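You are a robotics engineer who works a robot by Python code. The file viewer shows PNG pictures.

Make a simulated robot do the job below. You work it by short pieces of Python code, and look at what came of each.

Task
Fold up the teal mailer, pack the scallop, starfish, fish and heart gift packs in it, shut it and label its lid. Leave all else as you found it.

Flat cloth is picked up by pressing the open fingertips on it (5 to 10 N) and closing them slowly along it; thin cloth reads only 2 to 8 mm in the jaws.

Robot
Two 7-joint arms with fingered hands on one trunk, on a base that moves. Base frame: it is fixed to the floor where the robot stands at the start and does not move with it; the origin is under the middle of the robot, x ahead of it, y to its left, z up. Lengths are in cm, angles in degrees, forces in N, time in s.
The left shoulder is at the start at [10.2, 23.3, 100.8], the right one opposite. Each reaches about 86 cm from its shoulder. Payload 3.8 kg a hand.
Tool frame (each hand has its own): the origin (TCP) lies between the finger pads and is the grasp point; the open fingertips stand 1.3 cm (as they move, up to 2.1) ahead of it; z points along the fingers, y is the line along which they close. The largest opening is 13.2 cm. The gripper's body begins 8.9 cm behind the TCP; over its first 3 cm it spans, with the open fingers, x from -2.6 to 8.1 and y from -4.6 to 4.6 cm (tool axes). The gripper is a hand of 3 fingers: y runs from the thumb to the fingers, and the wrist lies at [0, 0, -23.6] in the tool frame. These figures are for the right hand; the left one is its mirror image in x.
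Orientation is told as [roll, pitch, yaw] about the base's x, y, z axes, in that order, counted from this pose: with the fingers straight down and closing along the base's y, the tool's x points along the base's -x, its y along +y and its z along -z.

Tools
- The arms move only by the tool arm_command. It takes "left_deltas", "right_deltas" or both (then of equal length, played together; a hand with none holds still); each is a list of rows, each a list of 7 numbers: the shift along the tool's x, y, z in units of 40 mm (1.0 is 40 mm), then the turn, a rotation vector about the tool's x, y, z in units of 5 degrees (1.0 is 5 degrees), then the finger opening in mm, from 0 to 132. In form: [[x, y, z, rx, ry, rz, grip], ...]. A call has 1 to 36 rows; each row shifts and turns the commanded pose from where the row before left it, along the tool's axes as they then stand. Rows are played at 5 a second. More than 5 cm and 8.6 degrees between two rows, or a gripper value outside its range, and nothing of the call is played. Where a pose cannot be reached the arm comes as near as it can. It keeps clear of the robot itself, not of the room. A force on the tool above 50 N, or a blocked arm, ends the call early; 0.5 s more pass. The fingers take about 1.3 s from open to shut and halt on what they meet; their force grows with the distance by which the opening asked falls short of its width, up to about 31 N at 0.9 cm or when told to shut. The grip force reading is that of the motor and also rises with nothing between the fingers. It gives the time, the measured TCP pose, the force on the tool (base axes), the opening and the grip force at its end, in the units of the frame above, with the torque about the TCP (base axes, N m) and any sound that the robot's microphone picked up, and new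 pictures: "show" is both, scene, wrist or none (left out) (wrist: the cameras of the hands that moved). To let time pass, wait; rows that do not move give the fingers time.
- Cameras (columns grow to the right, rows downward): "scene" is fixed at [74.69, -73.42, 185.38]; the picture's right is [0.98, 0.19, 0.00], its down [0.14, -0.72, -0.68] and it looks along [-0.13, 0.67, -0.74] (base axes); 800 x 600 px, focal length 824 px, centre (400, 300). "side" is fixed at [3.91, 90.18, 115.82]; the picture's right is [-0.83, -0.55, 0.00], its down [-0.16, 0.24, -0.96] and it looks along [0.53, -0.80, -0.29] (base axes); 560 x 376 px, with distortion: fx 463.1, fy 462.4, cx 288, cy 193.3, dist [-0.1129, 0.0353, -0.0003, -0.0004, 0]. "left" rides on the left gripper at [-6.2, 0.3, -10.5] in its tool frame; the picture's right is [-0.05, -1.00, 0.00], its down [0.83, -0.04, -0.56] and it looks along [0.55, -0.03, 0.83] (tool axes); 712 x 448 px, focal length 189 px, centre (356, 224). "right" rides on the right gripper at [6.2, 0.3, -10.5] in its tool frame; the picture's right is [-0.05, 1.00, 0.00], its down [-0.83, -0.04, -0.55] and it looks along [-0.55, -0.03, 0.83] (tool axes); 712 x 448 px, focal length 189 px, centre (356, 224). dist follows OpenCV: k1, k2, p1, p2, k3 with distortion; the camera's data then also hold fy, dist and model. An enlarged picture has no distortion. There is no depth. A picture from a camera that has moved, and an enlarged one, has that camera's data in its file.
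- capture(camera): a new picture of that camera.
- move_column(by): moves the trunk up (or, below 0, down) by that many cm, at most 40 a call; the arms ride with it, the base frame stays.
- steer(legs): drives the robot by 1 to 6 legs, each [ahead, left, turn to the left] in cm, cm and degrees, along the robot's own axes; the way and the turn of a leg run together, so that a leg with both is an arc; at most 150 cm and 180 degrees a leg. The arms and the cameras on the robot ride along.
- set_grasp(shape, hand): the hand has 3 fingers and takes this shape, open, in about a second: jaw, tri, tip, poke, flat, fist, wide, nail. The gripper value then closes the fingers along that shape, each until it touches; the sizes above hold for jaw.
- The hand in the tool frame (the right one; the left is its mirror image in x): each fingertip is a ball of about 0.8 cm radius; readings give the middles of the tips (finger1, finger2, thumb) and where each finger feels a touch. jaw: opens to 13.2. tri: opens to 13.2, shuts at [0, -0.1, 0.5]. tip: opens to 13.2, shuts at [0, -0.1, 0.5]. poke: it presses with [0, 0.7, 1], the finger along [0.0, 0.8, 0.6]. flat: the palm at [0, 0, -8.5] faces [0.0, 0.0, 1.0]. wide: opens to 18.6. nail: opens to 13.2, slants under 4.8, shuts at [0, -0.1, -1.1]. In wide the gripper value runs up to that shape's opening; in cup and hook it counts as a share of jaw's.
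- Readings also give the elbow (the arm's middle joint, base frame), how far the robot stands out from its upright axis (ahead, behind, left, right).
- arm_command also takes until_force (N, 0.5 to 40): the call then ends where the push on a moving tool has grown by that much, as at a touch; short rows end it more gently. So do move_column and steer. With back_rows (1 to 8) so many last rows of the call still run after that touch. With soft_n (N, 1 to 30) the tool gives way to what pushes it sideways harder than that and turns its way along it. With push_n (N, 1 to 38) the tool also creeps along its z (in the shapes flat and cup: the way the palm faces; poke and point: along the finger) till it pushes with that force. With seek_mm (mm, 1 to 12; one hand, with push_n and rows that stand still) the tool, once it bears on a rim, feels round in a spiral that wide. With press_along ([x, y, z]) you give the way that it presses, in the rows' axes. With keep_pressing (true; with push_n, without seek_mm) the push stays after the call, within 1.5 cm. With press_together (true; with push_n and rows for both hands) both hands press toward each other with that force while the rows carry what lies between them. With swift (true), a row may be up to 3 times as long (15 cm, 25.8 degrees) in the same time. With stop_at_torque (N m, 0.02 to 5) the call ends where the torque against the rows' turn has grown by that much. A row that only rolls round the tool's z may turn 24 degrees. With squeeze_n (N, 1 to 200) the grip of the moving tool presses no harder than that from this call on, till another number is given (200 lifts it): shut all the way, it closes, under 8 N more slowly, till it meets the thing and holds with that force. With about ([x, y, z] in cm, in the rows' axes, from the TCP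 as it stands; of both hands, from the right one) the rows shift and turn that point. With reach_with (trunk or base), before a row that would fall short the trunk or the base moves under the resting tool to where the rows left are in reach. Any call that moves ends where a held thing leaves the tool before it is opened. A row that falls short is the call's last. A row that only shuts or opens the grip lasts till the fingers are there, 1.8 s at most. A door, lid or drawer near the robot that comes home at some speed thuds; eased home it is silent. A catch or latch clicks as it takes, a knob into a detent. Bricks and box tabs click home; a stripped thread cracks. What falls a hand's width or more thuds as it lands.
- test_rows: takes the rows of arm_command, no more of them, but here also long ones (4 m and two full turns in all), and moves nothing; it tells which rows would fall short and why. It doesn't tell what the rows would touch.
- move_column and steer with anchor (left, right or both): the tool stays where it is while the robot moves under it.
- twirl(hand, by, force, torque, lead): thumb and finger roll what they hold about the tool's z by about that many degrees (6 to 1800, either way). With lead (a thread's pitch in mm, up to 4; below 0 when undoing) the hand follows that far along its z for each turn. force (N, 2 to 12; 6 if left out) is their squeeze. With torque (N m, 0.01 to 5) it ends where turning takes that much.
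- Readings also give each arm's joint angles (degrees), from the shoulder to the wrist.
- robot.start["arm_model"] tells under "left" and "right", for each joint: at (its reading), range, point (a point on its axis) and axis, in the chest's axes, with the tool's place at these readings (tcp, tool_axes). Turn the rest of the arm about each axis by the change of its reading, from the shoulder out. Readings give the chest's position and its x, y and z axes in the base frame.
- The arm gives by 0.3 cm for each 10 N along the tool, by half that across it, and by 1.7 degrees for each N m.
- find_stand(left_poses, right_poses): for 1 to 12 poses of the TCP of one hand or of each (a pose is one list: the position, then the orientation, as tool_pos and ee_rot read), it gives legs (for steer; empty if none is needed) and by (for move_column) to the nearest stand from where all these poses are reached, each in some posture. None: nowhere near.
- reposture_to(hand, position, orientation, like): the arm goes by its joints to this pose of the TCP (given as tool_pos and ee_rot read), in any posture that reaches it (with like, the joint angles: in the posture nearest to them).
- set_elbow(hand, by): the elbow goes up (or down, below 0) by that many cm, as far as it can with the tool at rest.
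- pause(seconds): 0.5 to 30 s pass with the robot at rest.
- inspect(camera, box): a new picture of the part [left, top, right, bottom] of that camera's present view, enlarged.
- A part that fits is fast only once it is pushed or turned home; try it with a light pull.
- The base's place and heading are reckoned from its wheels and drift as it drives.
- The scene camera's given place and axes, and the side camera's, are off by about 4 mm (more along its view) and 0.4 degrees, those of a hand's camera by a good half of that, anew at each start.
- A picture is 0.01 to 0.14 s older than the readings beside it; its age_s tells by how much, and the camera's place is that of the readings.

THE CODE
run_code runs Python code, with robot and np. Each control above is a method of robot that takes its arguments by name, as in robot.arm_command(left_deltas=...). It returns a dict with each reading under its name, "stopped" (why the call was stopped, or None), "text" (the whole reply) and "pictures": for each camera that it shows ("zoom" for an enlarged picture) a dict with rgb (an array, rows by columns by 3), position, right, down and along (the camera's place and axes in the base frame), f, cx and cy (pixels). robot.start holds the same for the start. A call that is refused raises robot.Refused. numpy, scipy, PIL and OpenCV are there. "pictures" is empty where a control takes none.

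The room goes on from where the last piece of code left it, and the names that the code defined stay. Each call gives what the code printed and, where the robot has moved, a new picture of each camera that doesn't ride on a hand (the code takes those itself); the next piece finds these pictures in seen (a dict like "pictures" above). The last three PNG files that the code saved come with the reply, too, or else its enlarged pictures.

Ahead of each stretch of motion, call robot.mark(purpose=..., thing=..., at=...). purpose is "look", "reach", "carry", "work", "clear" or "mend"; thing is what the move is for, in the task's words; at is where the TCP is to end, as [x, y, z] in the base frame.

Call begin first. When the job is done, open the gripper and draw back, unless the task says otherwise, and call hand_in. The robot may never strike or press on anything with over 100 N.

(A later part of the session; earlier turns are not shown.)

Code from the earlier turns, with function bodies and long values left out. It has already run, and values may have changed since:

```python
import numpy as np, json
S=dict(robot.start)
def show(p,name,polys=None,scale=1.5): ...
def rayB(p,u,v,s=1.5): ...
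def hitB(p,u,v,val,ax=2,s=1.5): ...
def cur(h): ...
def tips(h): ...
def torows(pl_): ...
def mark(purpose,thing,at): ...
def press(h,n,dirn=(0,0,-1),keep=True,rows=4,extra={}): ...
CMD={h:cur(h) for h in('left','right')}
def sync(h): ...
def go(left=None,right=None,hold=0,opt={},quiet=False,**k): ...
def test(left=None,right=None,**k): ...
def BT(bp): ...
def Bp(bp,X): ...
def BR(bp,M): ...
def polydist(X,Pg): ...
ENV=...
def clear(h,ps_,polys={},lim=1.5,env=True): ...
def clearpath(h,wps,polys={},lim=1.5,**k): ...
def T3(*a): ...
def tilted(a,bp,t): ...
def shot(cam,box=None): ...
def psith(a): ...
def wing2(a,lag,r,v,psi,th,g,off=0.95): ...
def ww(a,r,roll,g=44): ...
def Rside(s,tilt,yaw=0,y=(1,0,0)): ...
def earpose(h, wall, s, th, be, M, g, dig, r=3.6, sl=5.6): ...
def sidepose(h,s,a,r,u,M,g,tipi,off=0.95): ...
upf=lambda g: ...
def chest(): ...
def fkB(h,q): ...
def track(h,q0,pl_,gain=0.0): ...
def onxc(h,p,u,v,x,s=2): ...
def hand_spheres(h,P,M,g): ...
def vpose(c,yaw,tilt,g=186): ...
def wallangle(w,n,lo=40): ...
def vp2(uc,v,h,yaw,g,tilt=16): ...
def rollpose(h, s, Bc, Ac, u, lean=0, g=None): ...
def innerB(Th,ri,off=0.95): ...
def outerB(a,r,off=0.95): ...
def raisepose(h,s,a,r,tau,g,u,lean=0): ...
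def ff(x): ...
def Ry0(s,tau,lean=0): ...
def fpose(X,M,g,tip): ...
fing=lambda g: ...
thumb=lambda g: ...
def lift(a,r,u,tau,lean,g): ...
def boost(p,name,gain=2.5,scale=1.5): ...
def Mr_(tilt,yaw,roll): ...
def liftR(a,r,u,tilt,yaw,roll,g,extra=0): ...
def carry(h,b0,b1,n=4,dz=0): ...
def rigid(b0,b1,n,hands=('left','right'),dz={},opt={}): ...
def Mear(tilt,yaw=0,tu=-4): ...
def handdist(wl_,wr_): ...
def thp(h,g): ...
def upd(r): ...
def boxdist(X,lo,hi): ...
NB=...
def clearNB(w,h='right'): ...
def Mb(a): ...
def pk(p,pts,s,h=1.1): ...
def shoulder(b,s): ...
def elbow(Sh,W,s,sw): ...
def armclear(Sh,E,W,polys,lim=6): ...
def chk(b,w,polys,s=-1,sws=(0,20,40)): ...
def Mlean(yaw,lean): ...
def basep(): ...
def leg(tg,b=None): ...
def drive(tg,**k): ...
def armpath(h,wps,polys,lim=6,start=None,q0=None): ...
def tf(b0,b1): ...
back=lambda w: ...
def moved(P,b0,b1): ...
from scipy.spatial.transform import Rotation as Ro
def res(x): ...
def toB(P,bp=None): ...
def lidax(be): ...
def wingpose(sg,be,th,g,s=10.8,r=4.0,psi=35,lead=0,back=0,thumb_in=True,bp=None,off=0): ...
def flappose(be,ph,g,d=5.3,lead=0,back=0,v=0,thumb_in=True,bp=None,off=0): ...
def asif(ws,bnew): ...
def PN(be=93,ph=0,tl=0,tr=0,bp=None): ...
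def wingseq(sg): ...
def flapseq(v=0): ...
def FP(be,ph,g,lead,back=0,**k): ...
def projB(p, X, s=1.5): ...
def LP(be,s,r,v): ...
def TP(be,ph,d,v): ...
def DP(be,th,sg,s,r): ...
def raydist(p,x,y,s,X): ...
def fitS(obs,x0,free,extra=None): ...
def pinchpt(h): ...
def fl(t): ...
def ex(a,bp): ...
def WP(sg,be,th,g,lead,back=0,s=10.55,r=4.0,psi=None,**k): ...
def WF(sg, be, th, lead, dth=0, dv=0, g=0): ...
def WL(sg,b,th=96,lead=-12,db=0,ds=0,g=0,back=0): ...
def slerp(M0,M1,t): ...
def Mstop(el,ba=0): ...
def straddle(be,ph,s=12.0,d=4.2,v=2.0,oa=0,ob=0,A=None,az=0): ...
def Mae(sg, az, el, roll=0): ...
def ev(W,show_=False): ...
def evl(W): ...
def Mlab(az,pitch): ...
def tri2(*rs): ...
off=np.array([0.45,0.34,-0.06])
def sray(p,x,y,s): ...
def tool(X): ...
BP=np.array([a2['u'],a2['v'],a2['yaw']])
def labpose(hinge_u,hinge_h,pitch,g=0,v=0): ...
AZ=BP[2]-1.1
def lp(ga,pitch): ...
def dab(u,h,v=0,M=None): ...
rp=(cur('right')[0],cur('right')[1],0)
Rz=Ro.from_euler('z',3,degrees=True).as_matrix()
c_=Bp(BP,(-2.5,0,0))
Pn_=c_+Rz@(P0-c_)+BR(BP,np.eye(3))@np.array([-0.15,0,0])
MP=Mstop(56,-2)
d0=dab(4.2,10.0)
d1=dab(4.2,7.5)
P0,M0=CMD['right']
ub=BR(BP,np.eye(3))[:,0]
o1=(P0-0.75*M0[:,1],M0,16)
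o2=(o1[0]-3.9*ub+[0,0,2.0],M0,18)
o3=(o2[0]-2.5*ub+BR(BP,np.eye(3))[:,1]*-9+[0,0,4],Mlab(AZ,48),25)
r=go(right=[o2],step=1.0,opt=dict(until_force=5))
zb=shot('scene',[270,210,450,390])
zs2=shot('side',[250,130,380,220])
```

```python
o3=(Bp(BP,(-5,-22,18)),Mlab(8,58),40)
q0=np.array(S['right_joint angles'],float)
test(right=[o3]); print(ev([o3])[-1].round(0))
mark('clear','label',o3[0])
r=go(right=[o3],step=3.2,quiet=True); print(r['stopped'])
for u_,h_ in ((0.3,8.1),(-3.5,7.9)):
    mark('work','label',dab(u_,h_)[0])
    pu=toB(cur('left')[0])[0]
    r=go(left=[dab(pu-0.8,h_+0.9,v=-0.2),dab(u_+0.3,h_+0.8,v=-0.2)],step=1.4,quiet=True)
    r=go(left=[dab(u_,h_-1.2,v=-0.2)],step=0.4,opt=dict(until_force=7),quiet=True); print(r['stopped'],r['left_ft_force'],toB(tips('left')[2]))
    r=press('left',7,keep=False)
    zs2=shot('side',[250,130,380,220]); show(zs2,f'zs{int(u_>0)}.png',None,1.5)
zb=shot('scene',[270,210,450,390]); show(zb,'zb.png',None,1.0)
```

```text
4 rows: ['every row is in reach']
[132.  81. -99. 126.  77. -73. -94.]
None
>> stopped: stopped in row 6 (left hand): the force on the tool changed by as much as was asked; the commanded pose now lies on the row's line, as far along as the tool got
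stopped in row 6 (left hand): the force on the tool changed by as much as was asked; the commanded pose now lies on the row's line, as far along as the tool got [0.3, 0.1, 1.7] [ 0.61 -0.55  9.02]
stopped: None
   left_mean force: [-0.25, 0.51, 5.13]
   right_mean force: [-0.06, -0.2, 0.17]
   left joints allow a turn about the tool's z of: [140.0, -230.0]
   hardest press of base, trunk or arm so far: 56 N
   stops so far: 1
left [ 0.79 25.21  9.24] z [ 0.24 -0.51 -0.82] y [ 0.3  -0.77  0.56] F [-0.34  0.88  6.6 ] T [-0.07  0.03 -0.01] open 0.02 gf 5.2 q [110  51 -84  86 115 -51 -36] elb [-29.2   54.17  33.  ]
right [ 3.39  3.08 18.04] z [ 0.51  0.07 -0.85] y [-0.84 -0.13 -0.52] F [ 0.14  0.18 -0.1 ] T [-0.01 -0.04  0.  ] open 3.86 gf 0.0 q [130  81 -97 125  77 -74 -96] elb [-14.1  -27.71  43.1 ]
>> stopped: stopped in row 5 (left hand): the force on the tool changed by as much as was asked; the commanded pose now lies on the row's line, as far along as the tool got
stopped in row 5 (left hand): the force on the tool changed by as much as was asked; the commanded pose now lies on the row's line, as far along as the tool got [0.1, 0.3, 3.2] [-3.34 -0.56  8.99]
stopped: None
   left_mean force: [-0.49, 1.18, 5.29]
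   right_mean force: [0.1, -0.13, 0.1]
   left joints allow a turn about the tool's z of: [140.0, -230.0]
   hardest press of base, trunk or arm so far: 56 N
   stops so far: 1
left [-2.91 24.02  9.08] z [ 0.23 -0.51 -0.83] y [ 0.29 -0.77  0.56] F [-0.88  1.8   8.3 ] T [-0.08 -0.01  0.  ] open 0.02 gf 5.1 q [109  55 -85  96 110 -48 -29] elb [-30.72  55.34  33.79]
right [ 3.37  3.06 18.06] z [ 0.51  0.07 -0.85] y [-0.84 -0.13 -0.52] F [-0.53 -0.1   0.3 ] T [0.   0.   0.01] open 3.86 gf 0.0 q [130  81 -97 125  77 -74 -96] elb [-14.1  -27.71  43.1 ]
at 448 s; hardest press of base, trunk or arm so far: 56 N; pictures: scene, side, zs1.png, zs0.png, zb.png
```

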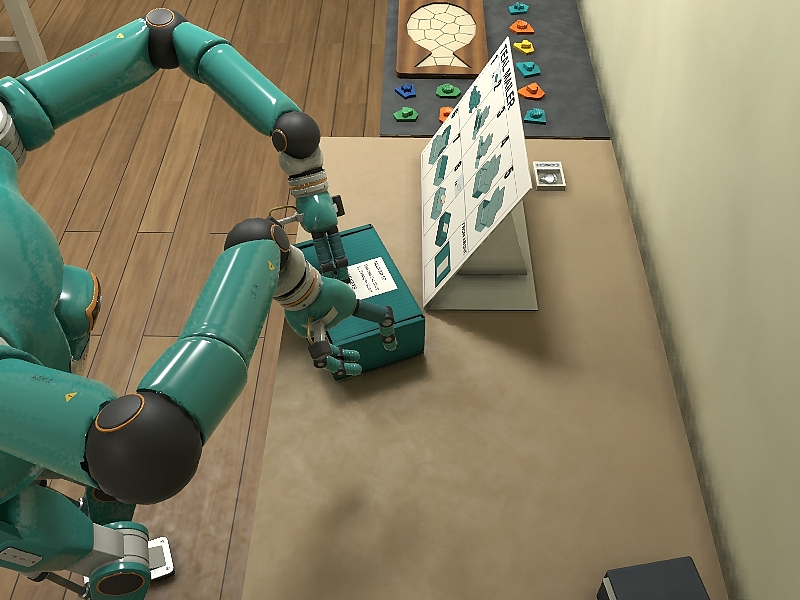

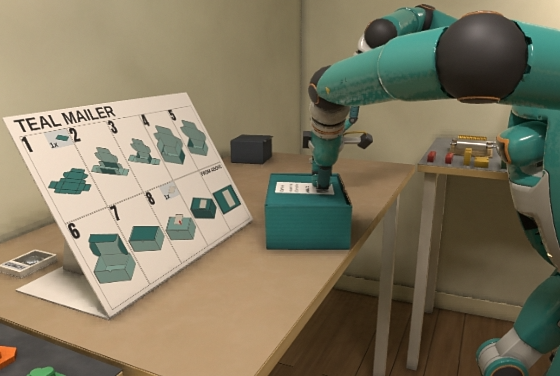

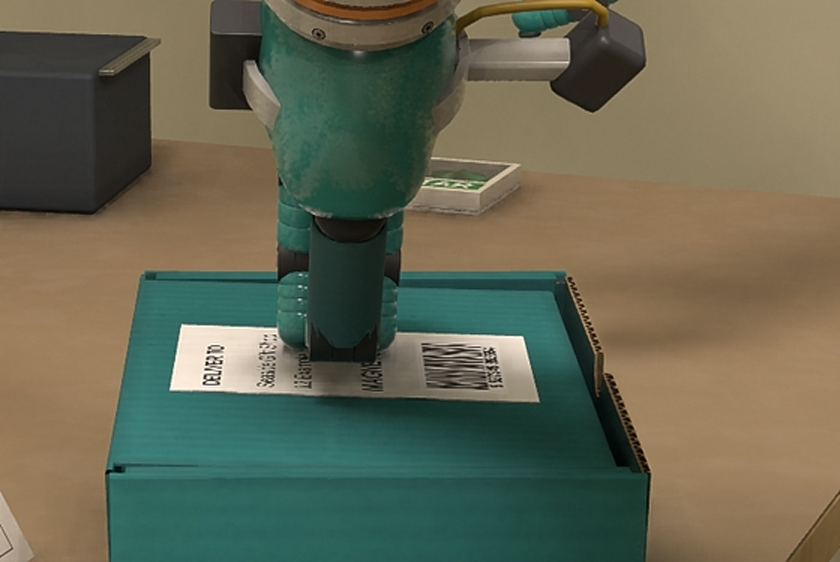

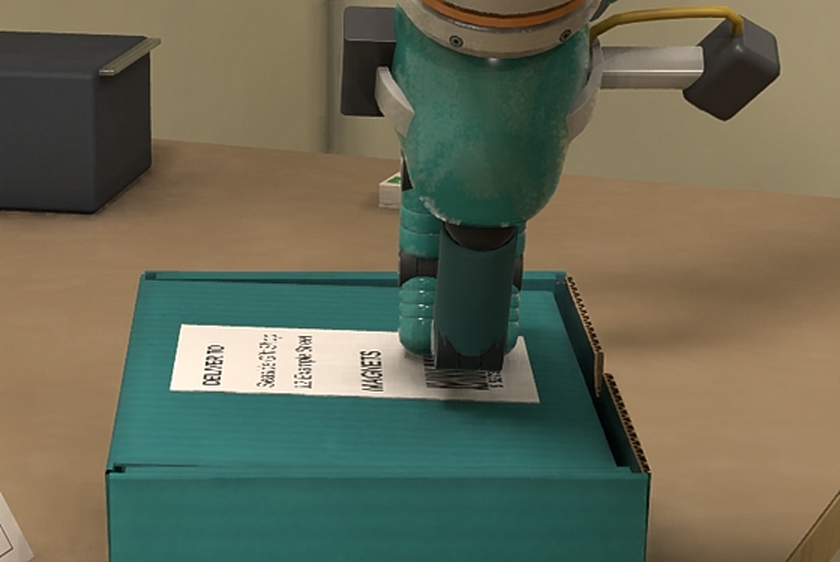

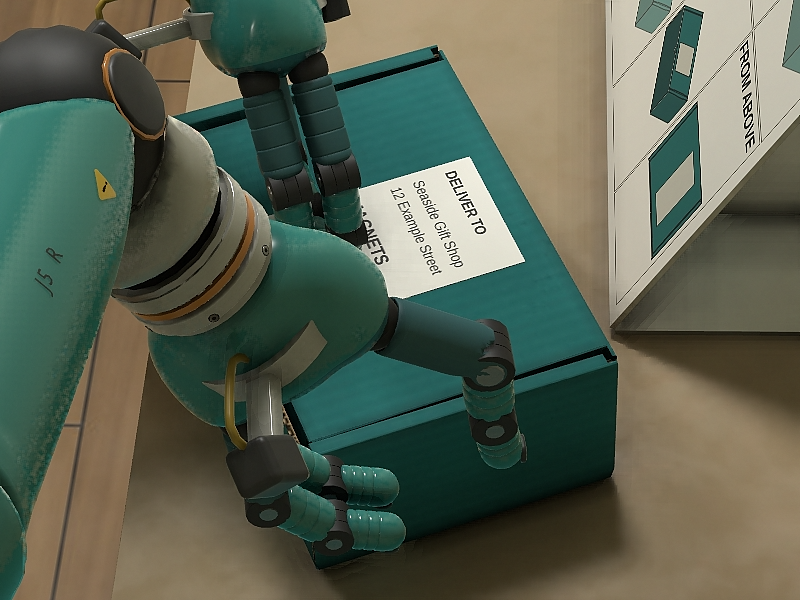

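```python
z=shot('side',[405,115,525,195]); show(z,'z.png',None,1.5)
print(NB); print(Mb(-18),Mb(60))
pr=shot('right'); show(pr,'r.png',None)
print(ENV.keys() if isinstance(ENV,dict) else ENV)
```

```text
{'red1': ([-18.3, -54, -0.3], [-16.3, -46.4, 1.8]), 'red2': ([-24.1, -54, -0.3], [-22.1, -46.4, 1.8]), 'y1': ([-29.9, -54, -0.3], [-27.9, -46.4, 4.0]), 'g': ([-60, -54, -0.3], [-39.4, -46.4, 4.5]), 'roll': ([-37.5, -80, -0.3], [-21, -61.5, 8]), 'top': ([-100, -90, -3], [-13.5, -42, -0.3])}
[[-0.95  0.    0.31]
 [ 0.    1.    0.  ]
 [-0.31  0.   -0.95]] [[-0.5   0.   -0.87]
 [ 0.    1.    0.  ]
 [ 0.87  0.   -0.5 ]]
dict_keys(['card', 'cardfoot', 'table', 'label', 'disp', 'star', 'nb', 'blocks', 'rib', 'wall'])
at 448 s; hardest press of base, trunk or arm so far: 56 N; pictures: z.png, r.png
```

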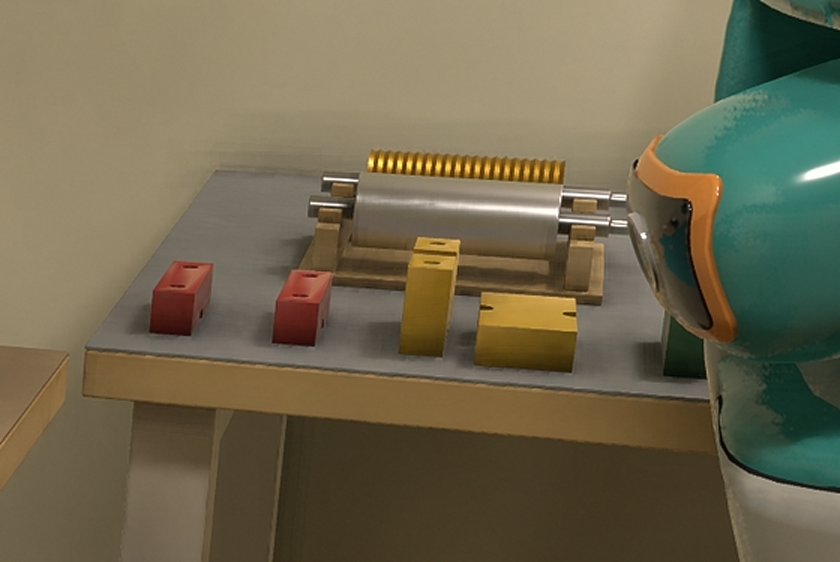

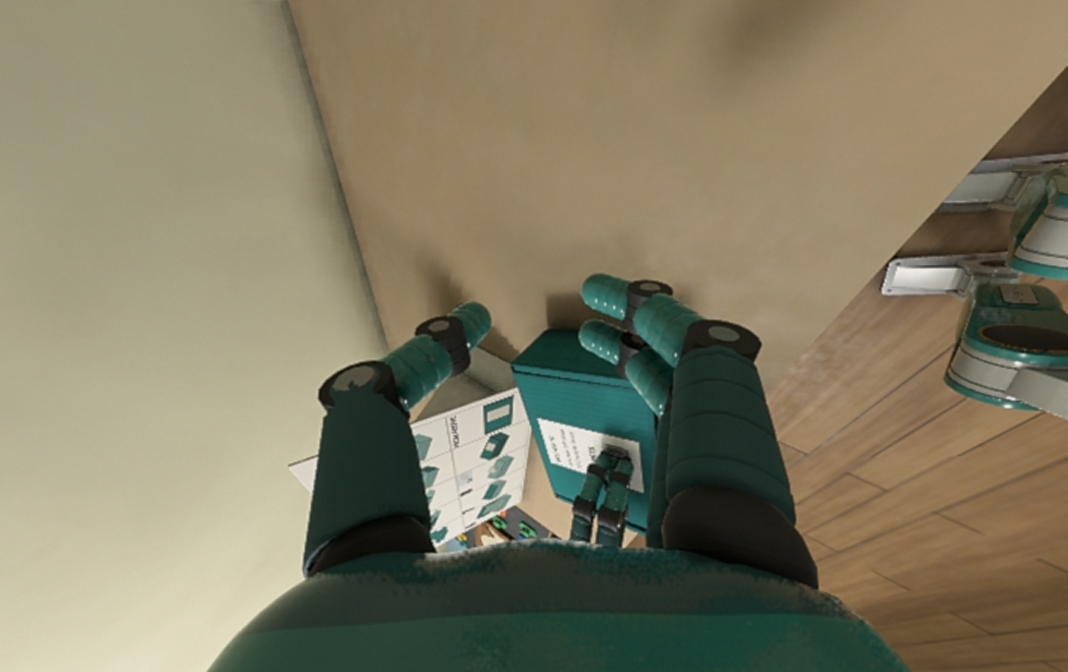

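```python
from PIL import Image
st=robot.start['pictures']['side']['rgb']
Image.fromarray(np.ascontiguousarray(st[115:195,405:560])).resize((155*7,80*7),Image.BICUBIC).save('st.png')
def MbL(a): return Mb(a)@np.diag([-1,-1,1.])
B0=np.array([-34,-49.1,1.65]); B1=np.array([-35.8,-50.2,2.9])
seq=[(B0+[0,0,10],MbL(-18),100),(B0,MbL(-18),100),(B0+[0,0,5],MbL(0),60),(B1+[0,0,4],MbL(60),60),(B1,MbL(60),60)]
lift_=[(Bp(BP,(-5,2,14)),MP,20)]
q0l=np.array(S['left_joint angles'],float)
for bn in [(-51,5,-80),(-51,2,-70),(-52,4,-90),(-50,0,-80)]:
    ws=asif(seq,bn)
    Q,E=evl(lift_+ws); print(bn,Q[-1].round(0),Q.min(0).round(0),Q.max(0).round(0),'elbow',moved(E[-1],basep(),np.array(bn,float)).round(0))
    test(left=lift_+ws,step=10,deg=20)
```

```text
(-51, 5, -80) [ 87.  51. -73.  65. 147. -63.  -2.] [  87.   30. -109.   65.  100.  -84.  -27.] [132.  61. -72. 104. 148. -51.  54.] elbow [ -7. -23.  22.]
12 rows: ['every row is in reach']
(-51, 2, -70) [ 91.  39. -72.  60. 143. -66.  -0.] [  91.   18. -108.   60.  100.  -84.  -27.] [134.  60. -72. 104. 143. -51.  51.] elbow [ -8. -22.  21.]
12 rows: ['every row is in reach']
(-52, 4, -90) [ 82.  71. -77.  81. 157. -55.  -7.] [  82.   48. -111.   81.   99.  -84.  -27.] [132.  75. -77. 108. 157. -51.  63.] elbow [ -4. -25.  26.]
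13 rows: ['every row is in reach']
(-50, 0, -80) [ 85.  59. -74.  82. 147. -54.   1.] [  85.   34. -110.   82.   99.  -83.  -27.] [134.  63. -74. 107. 147. -51.  64.] elbow [ -2. -25.  23.]
12 rows: ['every row is in reach']
at 448 s; hardest press of base, trunk or arm so far: 56 N; pictures: scene, side, st.png
```

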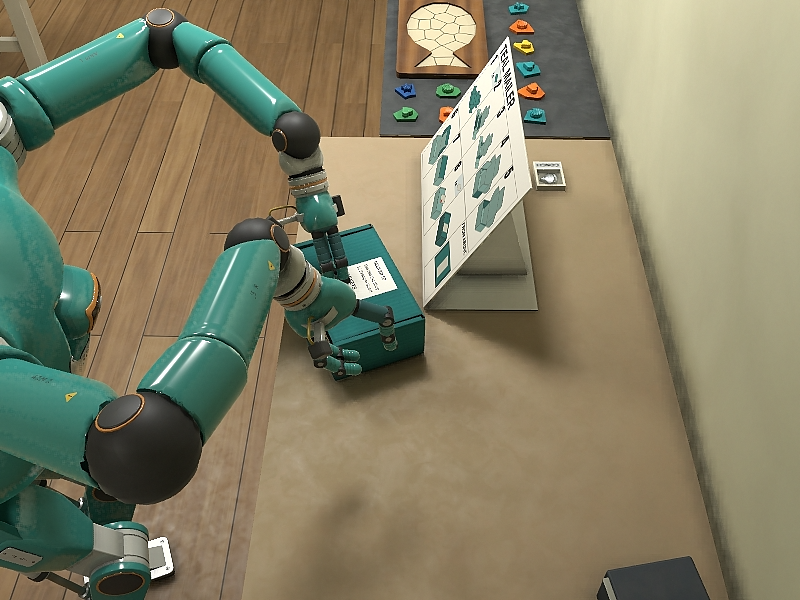

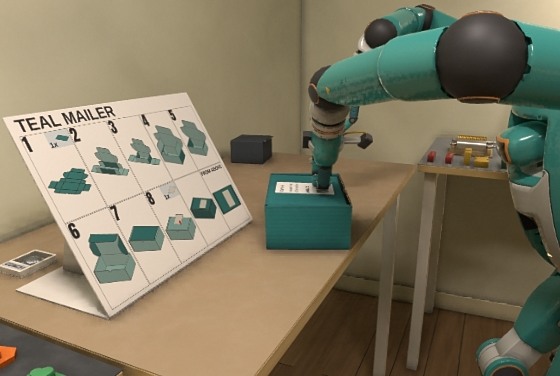

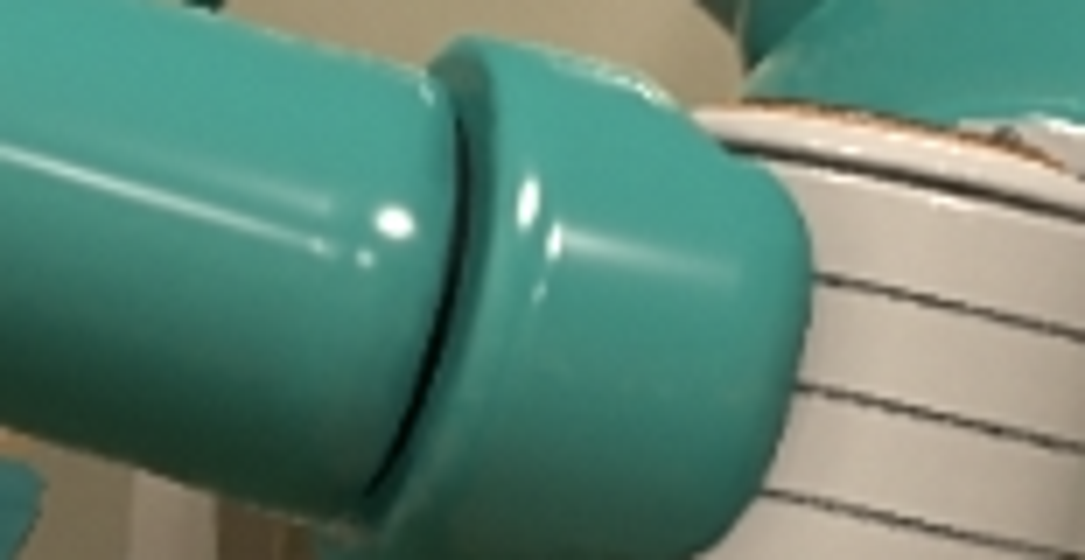

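```python
bn=(-51,3,-80)
pre=asif([(B0+[-3.5,0,14.5],MbL(-15),100)],bn)[0]; print(pre[0])
wl=[(Bp(BP,(-3.8,0.5,12.5)),MP,10),pre]
wr=[(np.array([-13.5,-3.5,22.]),Mlab(5,82),60)]
test(left=wl,right=wr); armpath('left',wl,PN(-2,90,89,89)); armpath('right',wr,{}); clearpath('left',wl[1:],PN(-2,90,89,89),lim=5,start=wl[0][:2])
mark('clear','label',wl[-1][0])
r=go(left=wl[:1],step=2,quiet=True)
r=go(left=wl[1:],right=wr,step=3)
zb=shot('scene',[270,210,450,390]); show(zb,'zb.png',None,1.0)
pl=shot('left'); show(pl,'l.png',None); pr=shot('right'); show(pr,'r.png',None)
print(r['text'][-420:])
```

```text
[-3.91 29.29 16.15]
8 rows: ['every row is in reach']
left arm {} | last q [ 137.   34. -105.   76.  114.  -88.   53.] elbow [-26.  42.  45.] min elbow h 35 qmin [ 113.   34. -105.   76.  103.  -88.  -27.] qmax [137.  58. -83. 101. 114. -51.  53.]
right arm {} | last q [142.  95. -90. 138. 114. -89. -96.] elbow [-20. -34.  44.] min elbow h 43 qmin [133.  84. -96. 129.  84. -89. -97.] qmax [142.  95. -90. 138. 114. -77. -96.]
left {'F': (4.4, 'thm', '0/15'), 'L': (3.0, 'thm', '0/15'), 'T': (4.0, 'thm', '0/15')}
left 12 rows; off by [ 0.1   0.05 -0.52] 0.7 deg
right 12 rows; off by [ 0.31 -0.19  0.2 ] 1.2 deg
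stopped: None
   left joints allow a turn about the tool's z of: [220.0, -140.0]
   right joints allow a turn about the tool's z of: [270.0, -70.0]
   hardest press of base, trunk or arm so far: 56 N
   stops so far: 1
left [-3.81 29.34 15.63] z [-0.04  0.26 -0.97] y [ 0.99  0.13 -0.01] F [ 0.83 -0.97 -0.3 ] T [ 0.03 -0.03 -0.03] open 9.82 gf 0.0 q [ 136   34 -104   76  113  -88   52] elb [-25.71  41.67  43.97]
right [-13.19  -3.69  22.2 ] z [ 0.13  0.   -0.99] y [-0.99 -0.1  -0.13] F [-0.42  1.   -0.3 ] T [0.02 0.02 0.03] open 5.88 gf 0.1 q [141  95 -89 137 115 -90 -98] elb [-19.8  -33.66  43.99]
bout the tool's z of: [220.0, -140.0]
right joints allow a turn about the tool's z of: [270.0, -70.0]
trunk travel left (down, up): [-41.1, 7.0]
robot x, y, heading: [0.53, -11.95, 28.9]
stands out: [61.5, 28.0, 30.5, 57.3]
chest position: [2.97, -10.76, 111.35]
chest axes: [[0.8093, 0.4507, -0.3766], [-0.4865, 0.8737, -0.0001], [0.329, 0.1834, 0.9264]]
hardest press of base, trunk or arm so far: 56 N
stops so far: 1
at 451 s; hardest press of base, trunk or arm so far: 56 N; pictures: scene, side, zb.png, l.png, r.png
```

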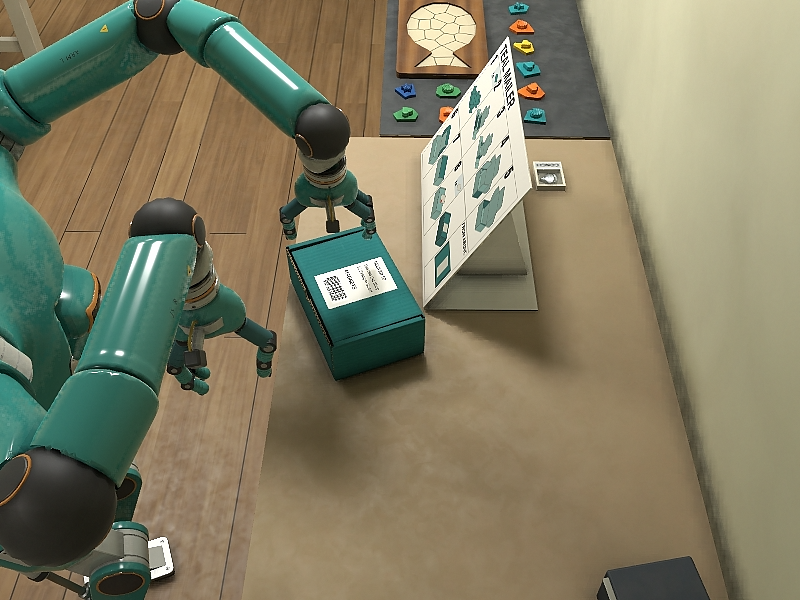

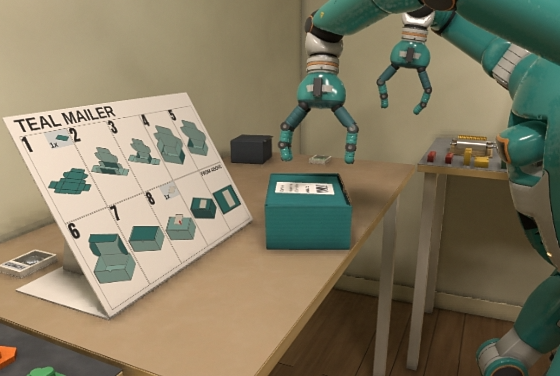

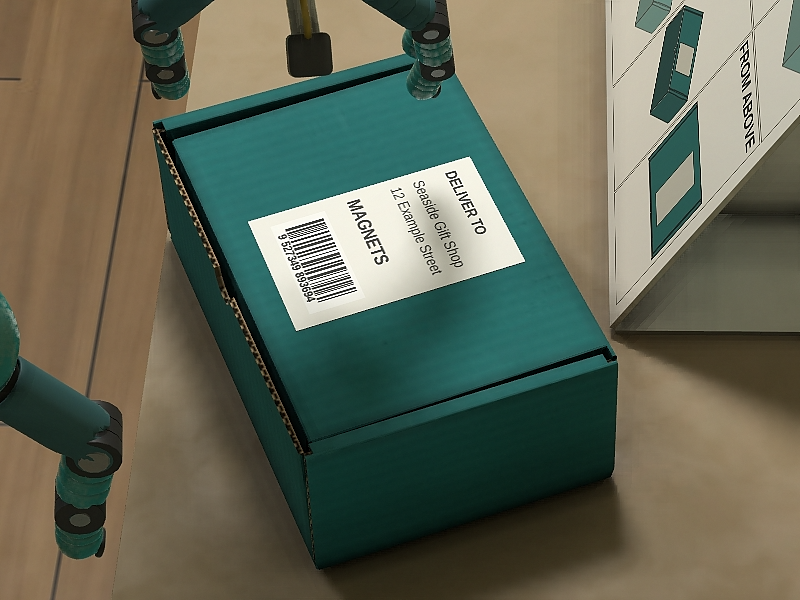

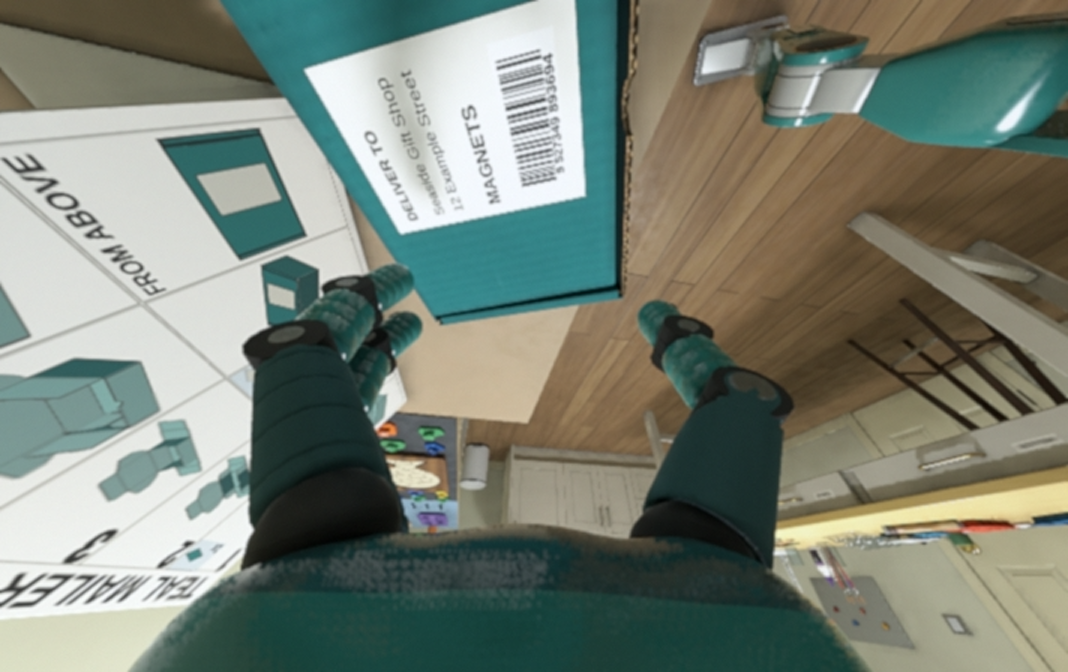

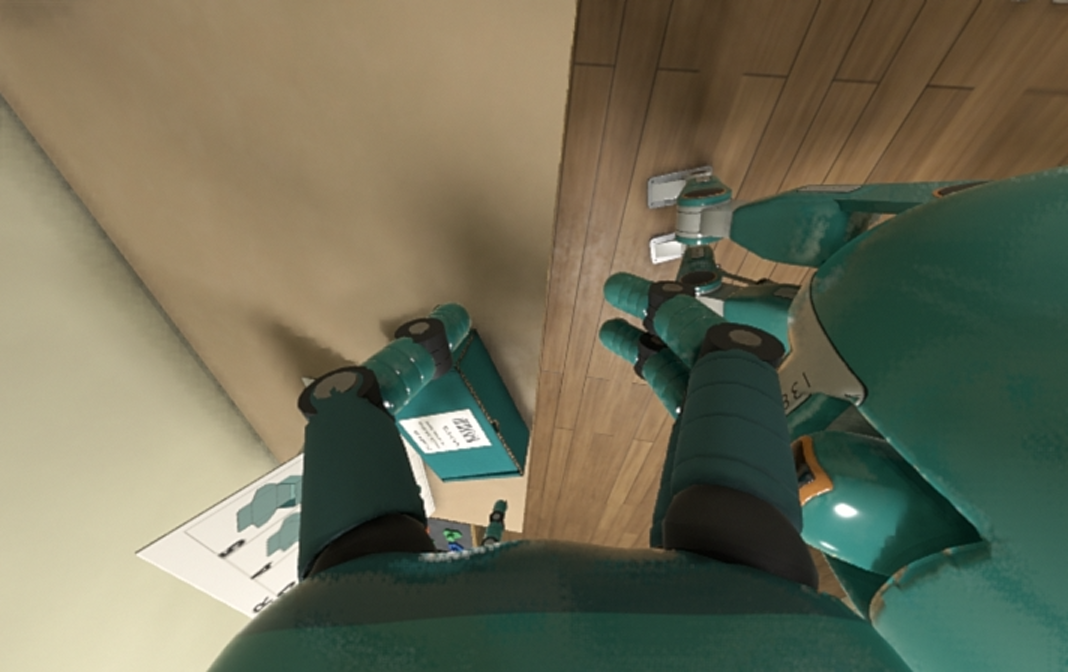

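```python
mark('mend','yellow block knocked over on the neighbouring table',B0+[-3.5,0,14.5])
r=drive(bn)
print(basep())
pl=shot('left'); show(pl,'l.png',None); pr=shot('right'); show(pr,'r.png',None)
z=shot('side',[405,115,525,195]); show(z,'z.png',None,1.5)
```

```text
leg [5.8, -3.9, -98.1] -> [-50.8    2.8  -76.29]
stopped: None
   hardest press of base, trunk or arm so far: 56 N
   stops so far: 1
left [-34.1  -48.68  15.77] z [ 0.26  0.02 -0.96] y [ 0.06 -1.   -0.01] F [ 0.14  0.18 -0.3 ] T [-0.02  0.   -0.02] open 9.83 gf 0.0 q [ 136   34 -104   75  113  -88   53] elb [-20.19 -27.6   44.19]
right [-66.31 -36.53  22.24] z [-0.01 -0.13 -0.99] y [-0.02  0.99 -0.13] F [0.03 0.71 0.6 ] T [ 0.01 -0.02  0.  ] open 5.88 gf 0.0 q [141  95 -89 137 115 -90 -98] elb [-95.49 -27.5   44.01]
[-50.8    2.8  -76.29]
at 456 s; hardest press of base, trunk or arm so far: 56 N; pictures: scene, side, l.png, r.png, z.png
```

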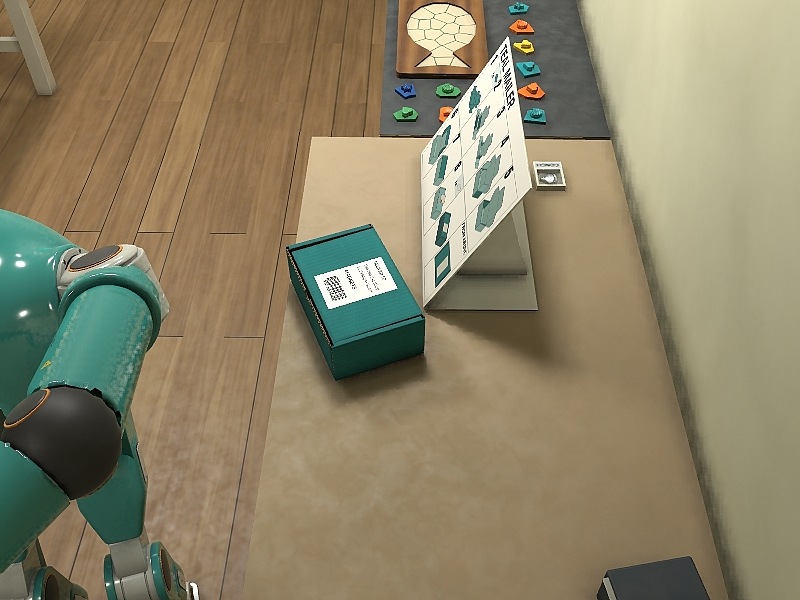

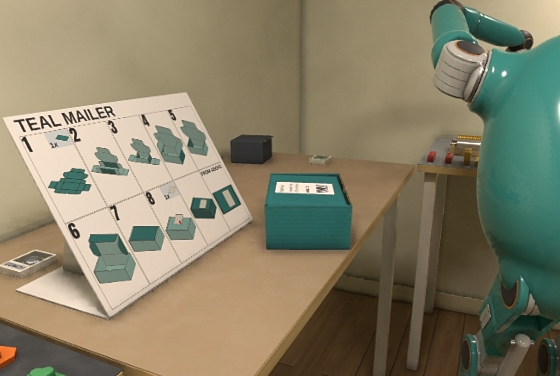

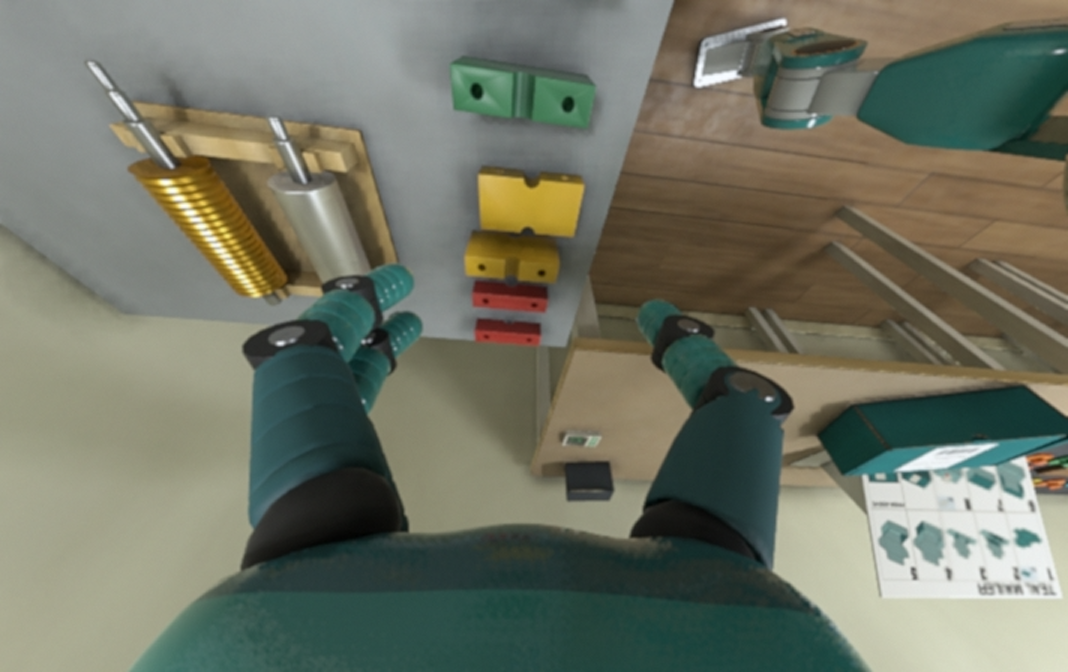

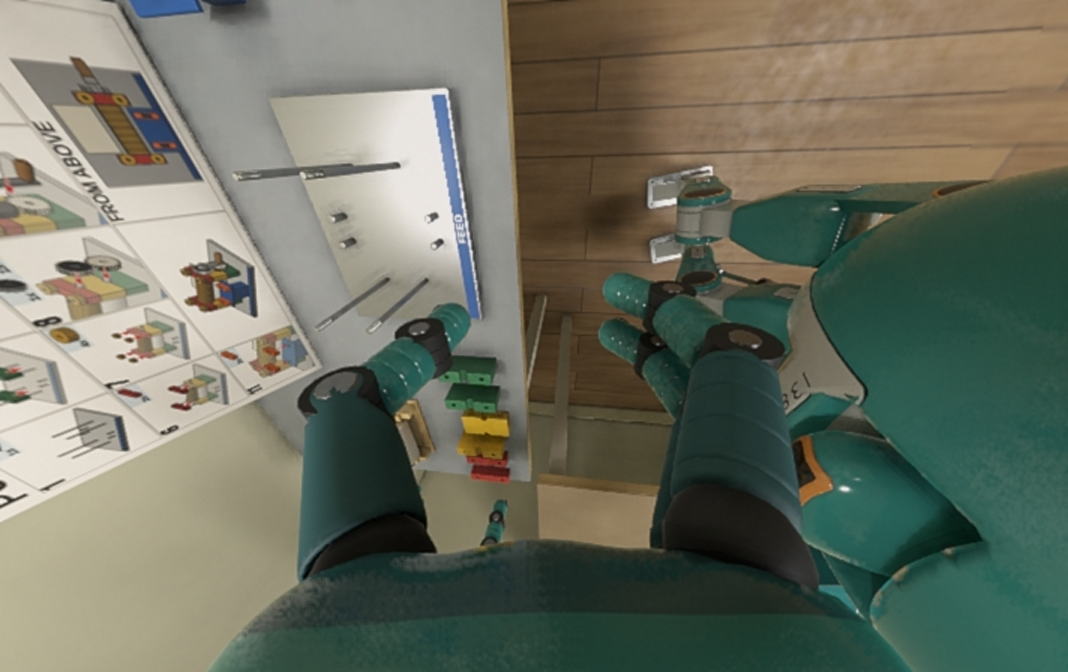

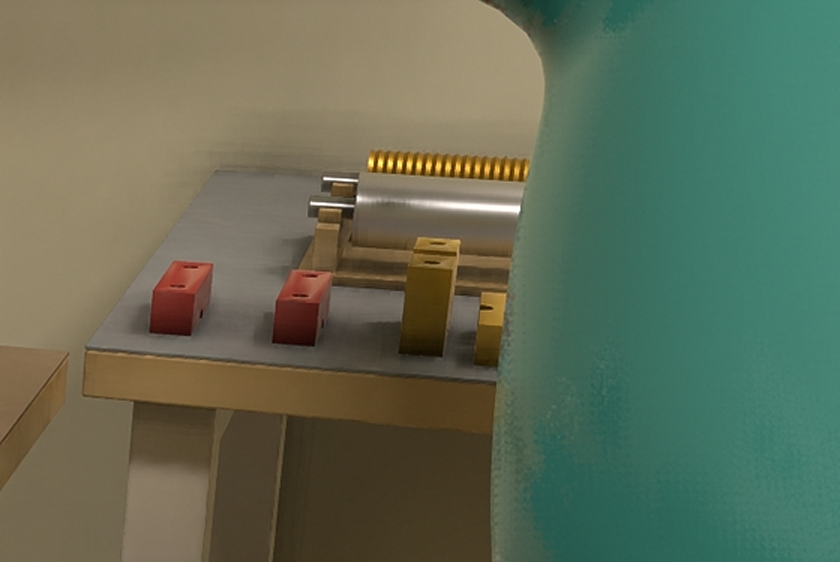

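```python
zl=shot('left',[270,25,430,240]); show(zl,'zl.png',None,1.5)
zl2=shot('left',[295,100,405,200]); boost(zl2,'zl2.png',1.3,1.5)
zr=shot('right',[280,225,355,330]); show(zr,'zr.png',None,1.5)
```

```text
at 456 s; hardest press of base, trunk or arm so far: 56 N; pictures: zl.png, zl2.png, zr.png
```

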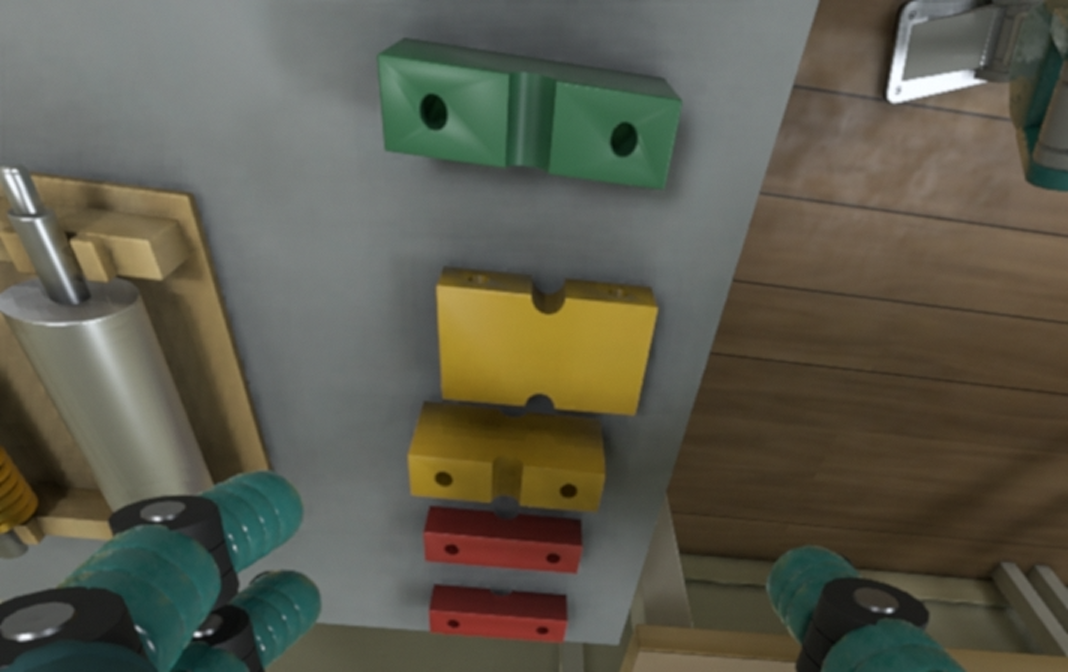

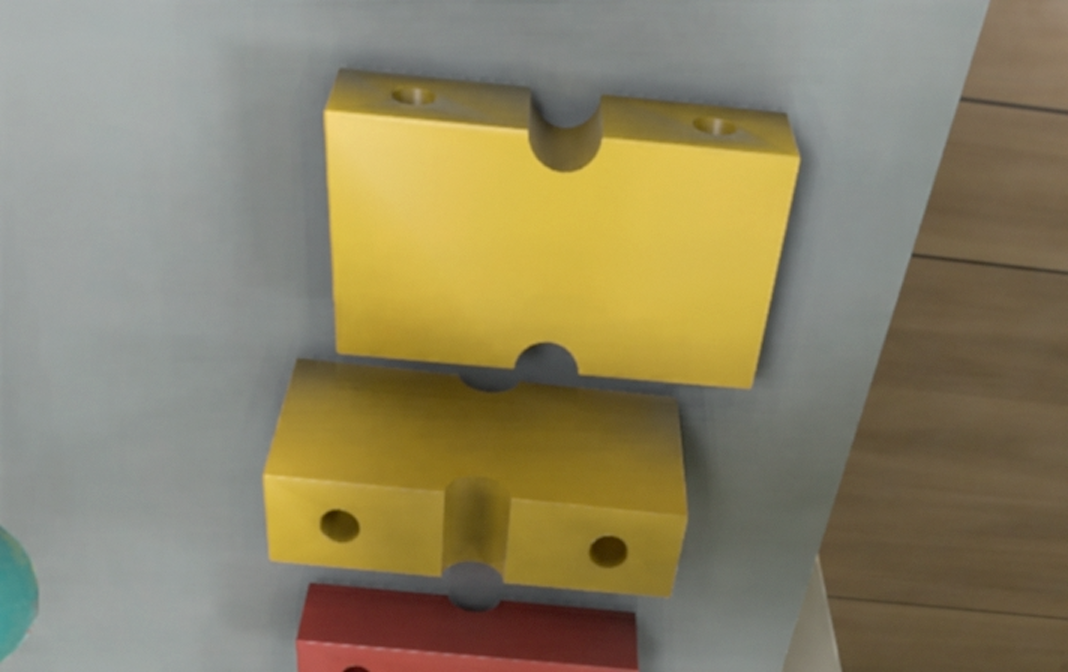

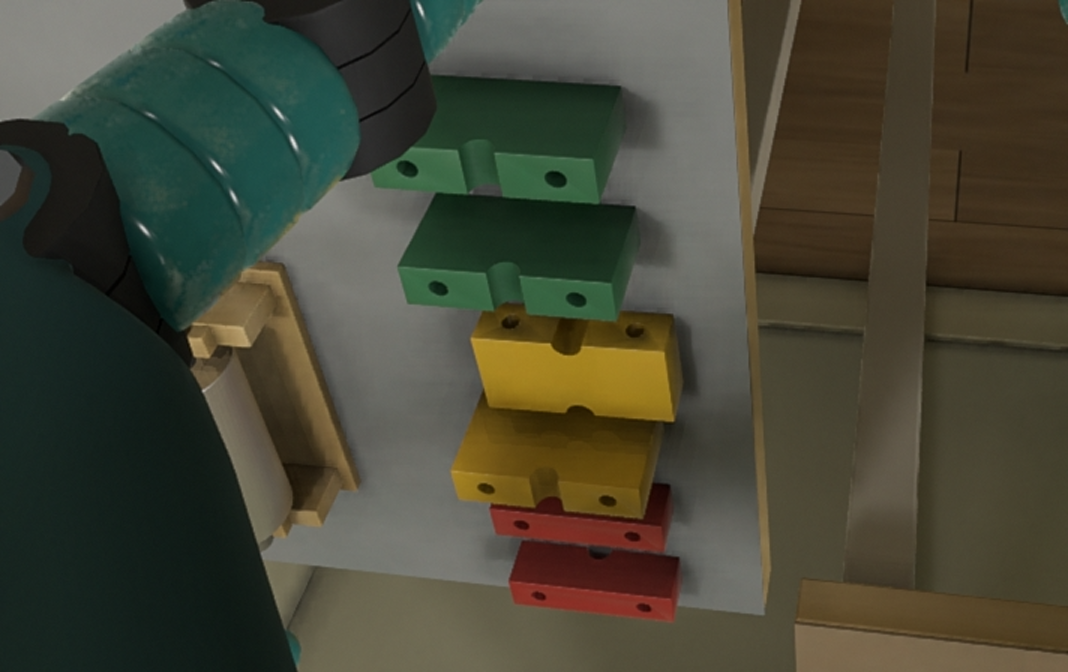

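```python
def T_(a_,b_): 
    X,e=tri2(rayB(zl2,*a_,1.5),rayB(zr,*b_,1.5)); return X.round(2),e
print('lying top face')
for n_,a_,b_ in [('-u far',(326,109),(472,338)),('-u near',(799,156),(665,348)),('+u far',(337,351),(487,407)),('+u near',(752,387),(673,421)),('-u far bottom',(339,69),(483,311)),('-u near bottom',(787,114),(671,314))]: print(n_,*T_(a_,b_))
print('upright')
for n_,a_,b_ in [('top -u far',(263,474),(452,469)),('top -u near',(687,514),(639,486)),('top +u far',(269,559),(458,500)),('top +u near',(670,595),(644,517))]: print(n_,*T_(a_,b_))
print('green')
for n_,a_,b_ in [('top -u far',(378,55),(399,266)),('top -u near',(681,99),(613,282)),('top +u far',(385,150),(407,303)),('top +u near',(665,188),(616,320))]:
    X,e=tri2(rayB(zl,*a_,1.5),rayB(zr,*b_,1.5)); print(n_,X.round(2),e)
zn=shot('left',[325,108,385,182]); boost(zn,'zn.png',1.3,1.5)
zm=shot('right',[303,268,345,308]); boost(zm,'zm.png',1.5,1.5)
```

```text
lying top face
-u far [-34.43 -52.79   1.41] [0.06, 0.06]
-u near [-34.56 -44.83   1.28] [0.08, 0.08]
+u far [-30.3  -52.76   1.58] [0.12, 0.12]
+u near [-30.46 -44.79   1.6 ] [0.09, 0.09]
-u far bottom [-34.63 -52.73   0.16] [0.05, 0.05]
-u near bottom [-34.65 -44.9   -0.38] [0.11, 0.11]
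upright
top -u far [-28.77 -53.89   3.59] [0.08, 0.08]
top -u near [-28.9  -45.9    3.68] [0.1, 0.1]
top +u far [-27.03 -53.86   3.86] [0.08, 0.08]
top +u near [-27.   -45.88   3.79] [0.06, 0.06]
green
top -u far [-40.46 -53.8    3.37] [0.04, 0.04]
top -u near [-40.47 -45.82   3.38] [0.01, 0.01]
top +u far [-38.53 -53.85   3.4 ] [0.08, 0.08]
top +u near [-38.57 -45.84   3.49] [0.08, 0.08]
at 456 s; hardest press of base, trunk or arm so far: 56 N; pictures: zn.png, zm.png
```

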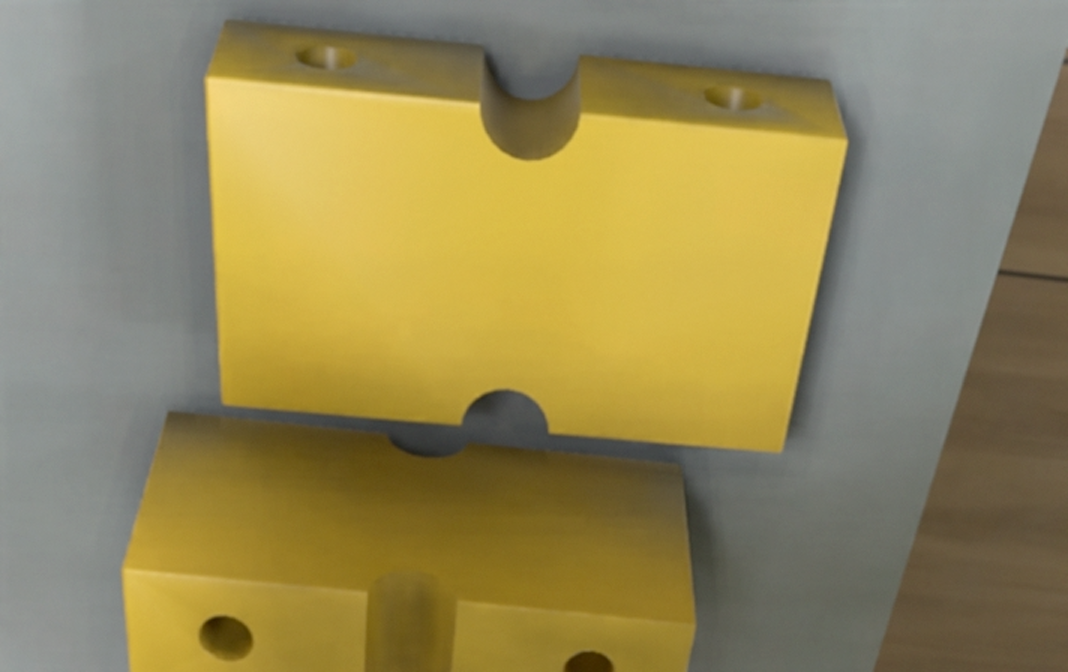

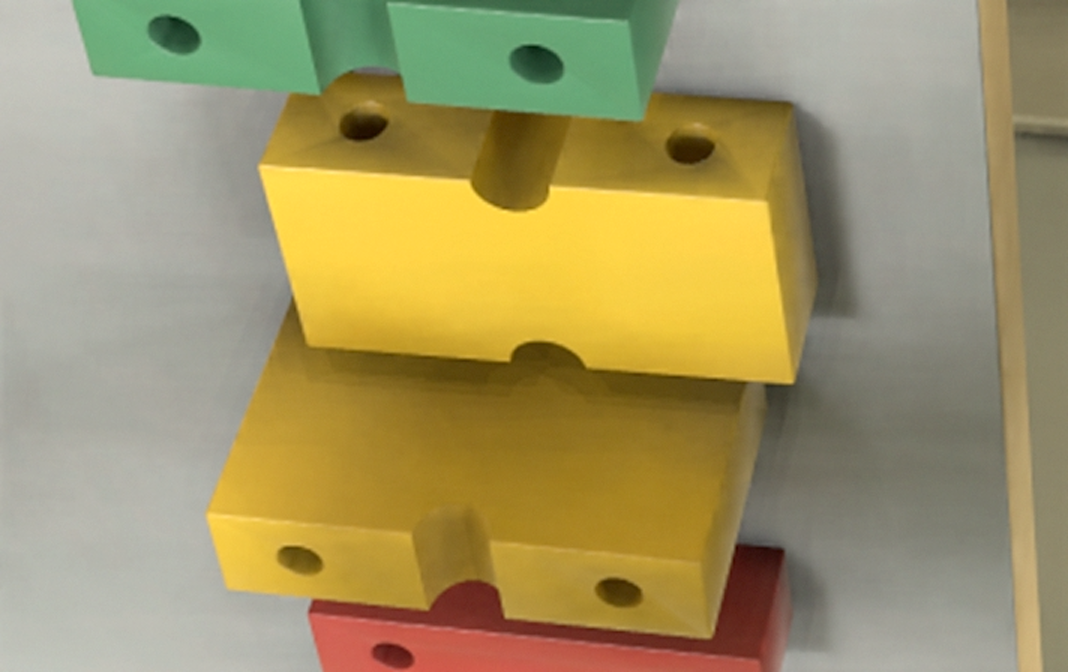

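```python
def depth(p,m1,m2,ap_,val,ax):
    A,B,C=[hitB(p,*q,val,ax) for q in (m1,m2,ap_)]
    e=(B-A)/np.linalg.norm(B-A); w=C-A; return round(np.linalg.norm(w-e*(w@e)),2),round(np.linalg.norm(B-A),2)
print('lying -u',depth(zn,(481,102),(579,113),(531,159),1.5,2),depth(zm,(471,180),(551,185),(516,210),1.5,2))
print('lying +u',depth(zn,(462,424),(548,434),(505,390),1.5,2),depth(zm,(510,362),(585,368),(545,342),1.5,2))
print('upright bottom',depth(zn,(387,434),(467,440),(427,457),-28.9,0))
print('upright top',depth(zm,(413,535),(491,541),(457,507),-28.9,0),depth(zn,(367,593),(456,600),(413,572),-28.9,0))
print('side: lying',hitB(zn,206,78,1.5),hitB(zn,221,403,1.5))
```

```text
lying -u (np.float64(0.6), np.float64(1.22)) (np.float64(0.62), np.float64(1.26))
lying +u (np.float64(0.58), np.float64(1.23)) (np.float64(0.57), np.float64(1.23))
upright bottom (np.float64(0.59), np.float64(1.24))
upright top (np.float64(0.55), np.float64(1.25)) (np.float64(0.6), np.float64(1.23))
side: lying [-34.4  -52.75   1.5 ] [-30.17 -52.7    1.5 ]
at 456 s; hardest press of base, trunk or arm so far: 56 N; pictures: none, as the robot has not moved
```

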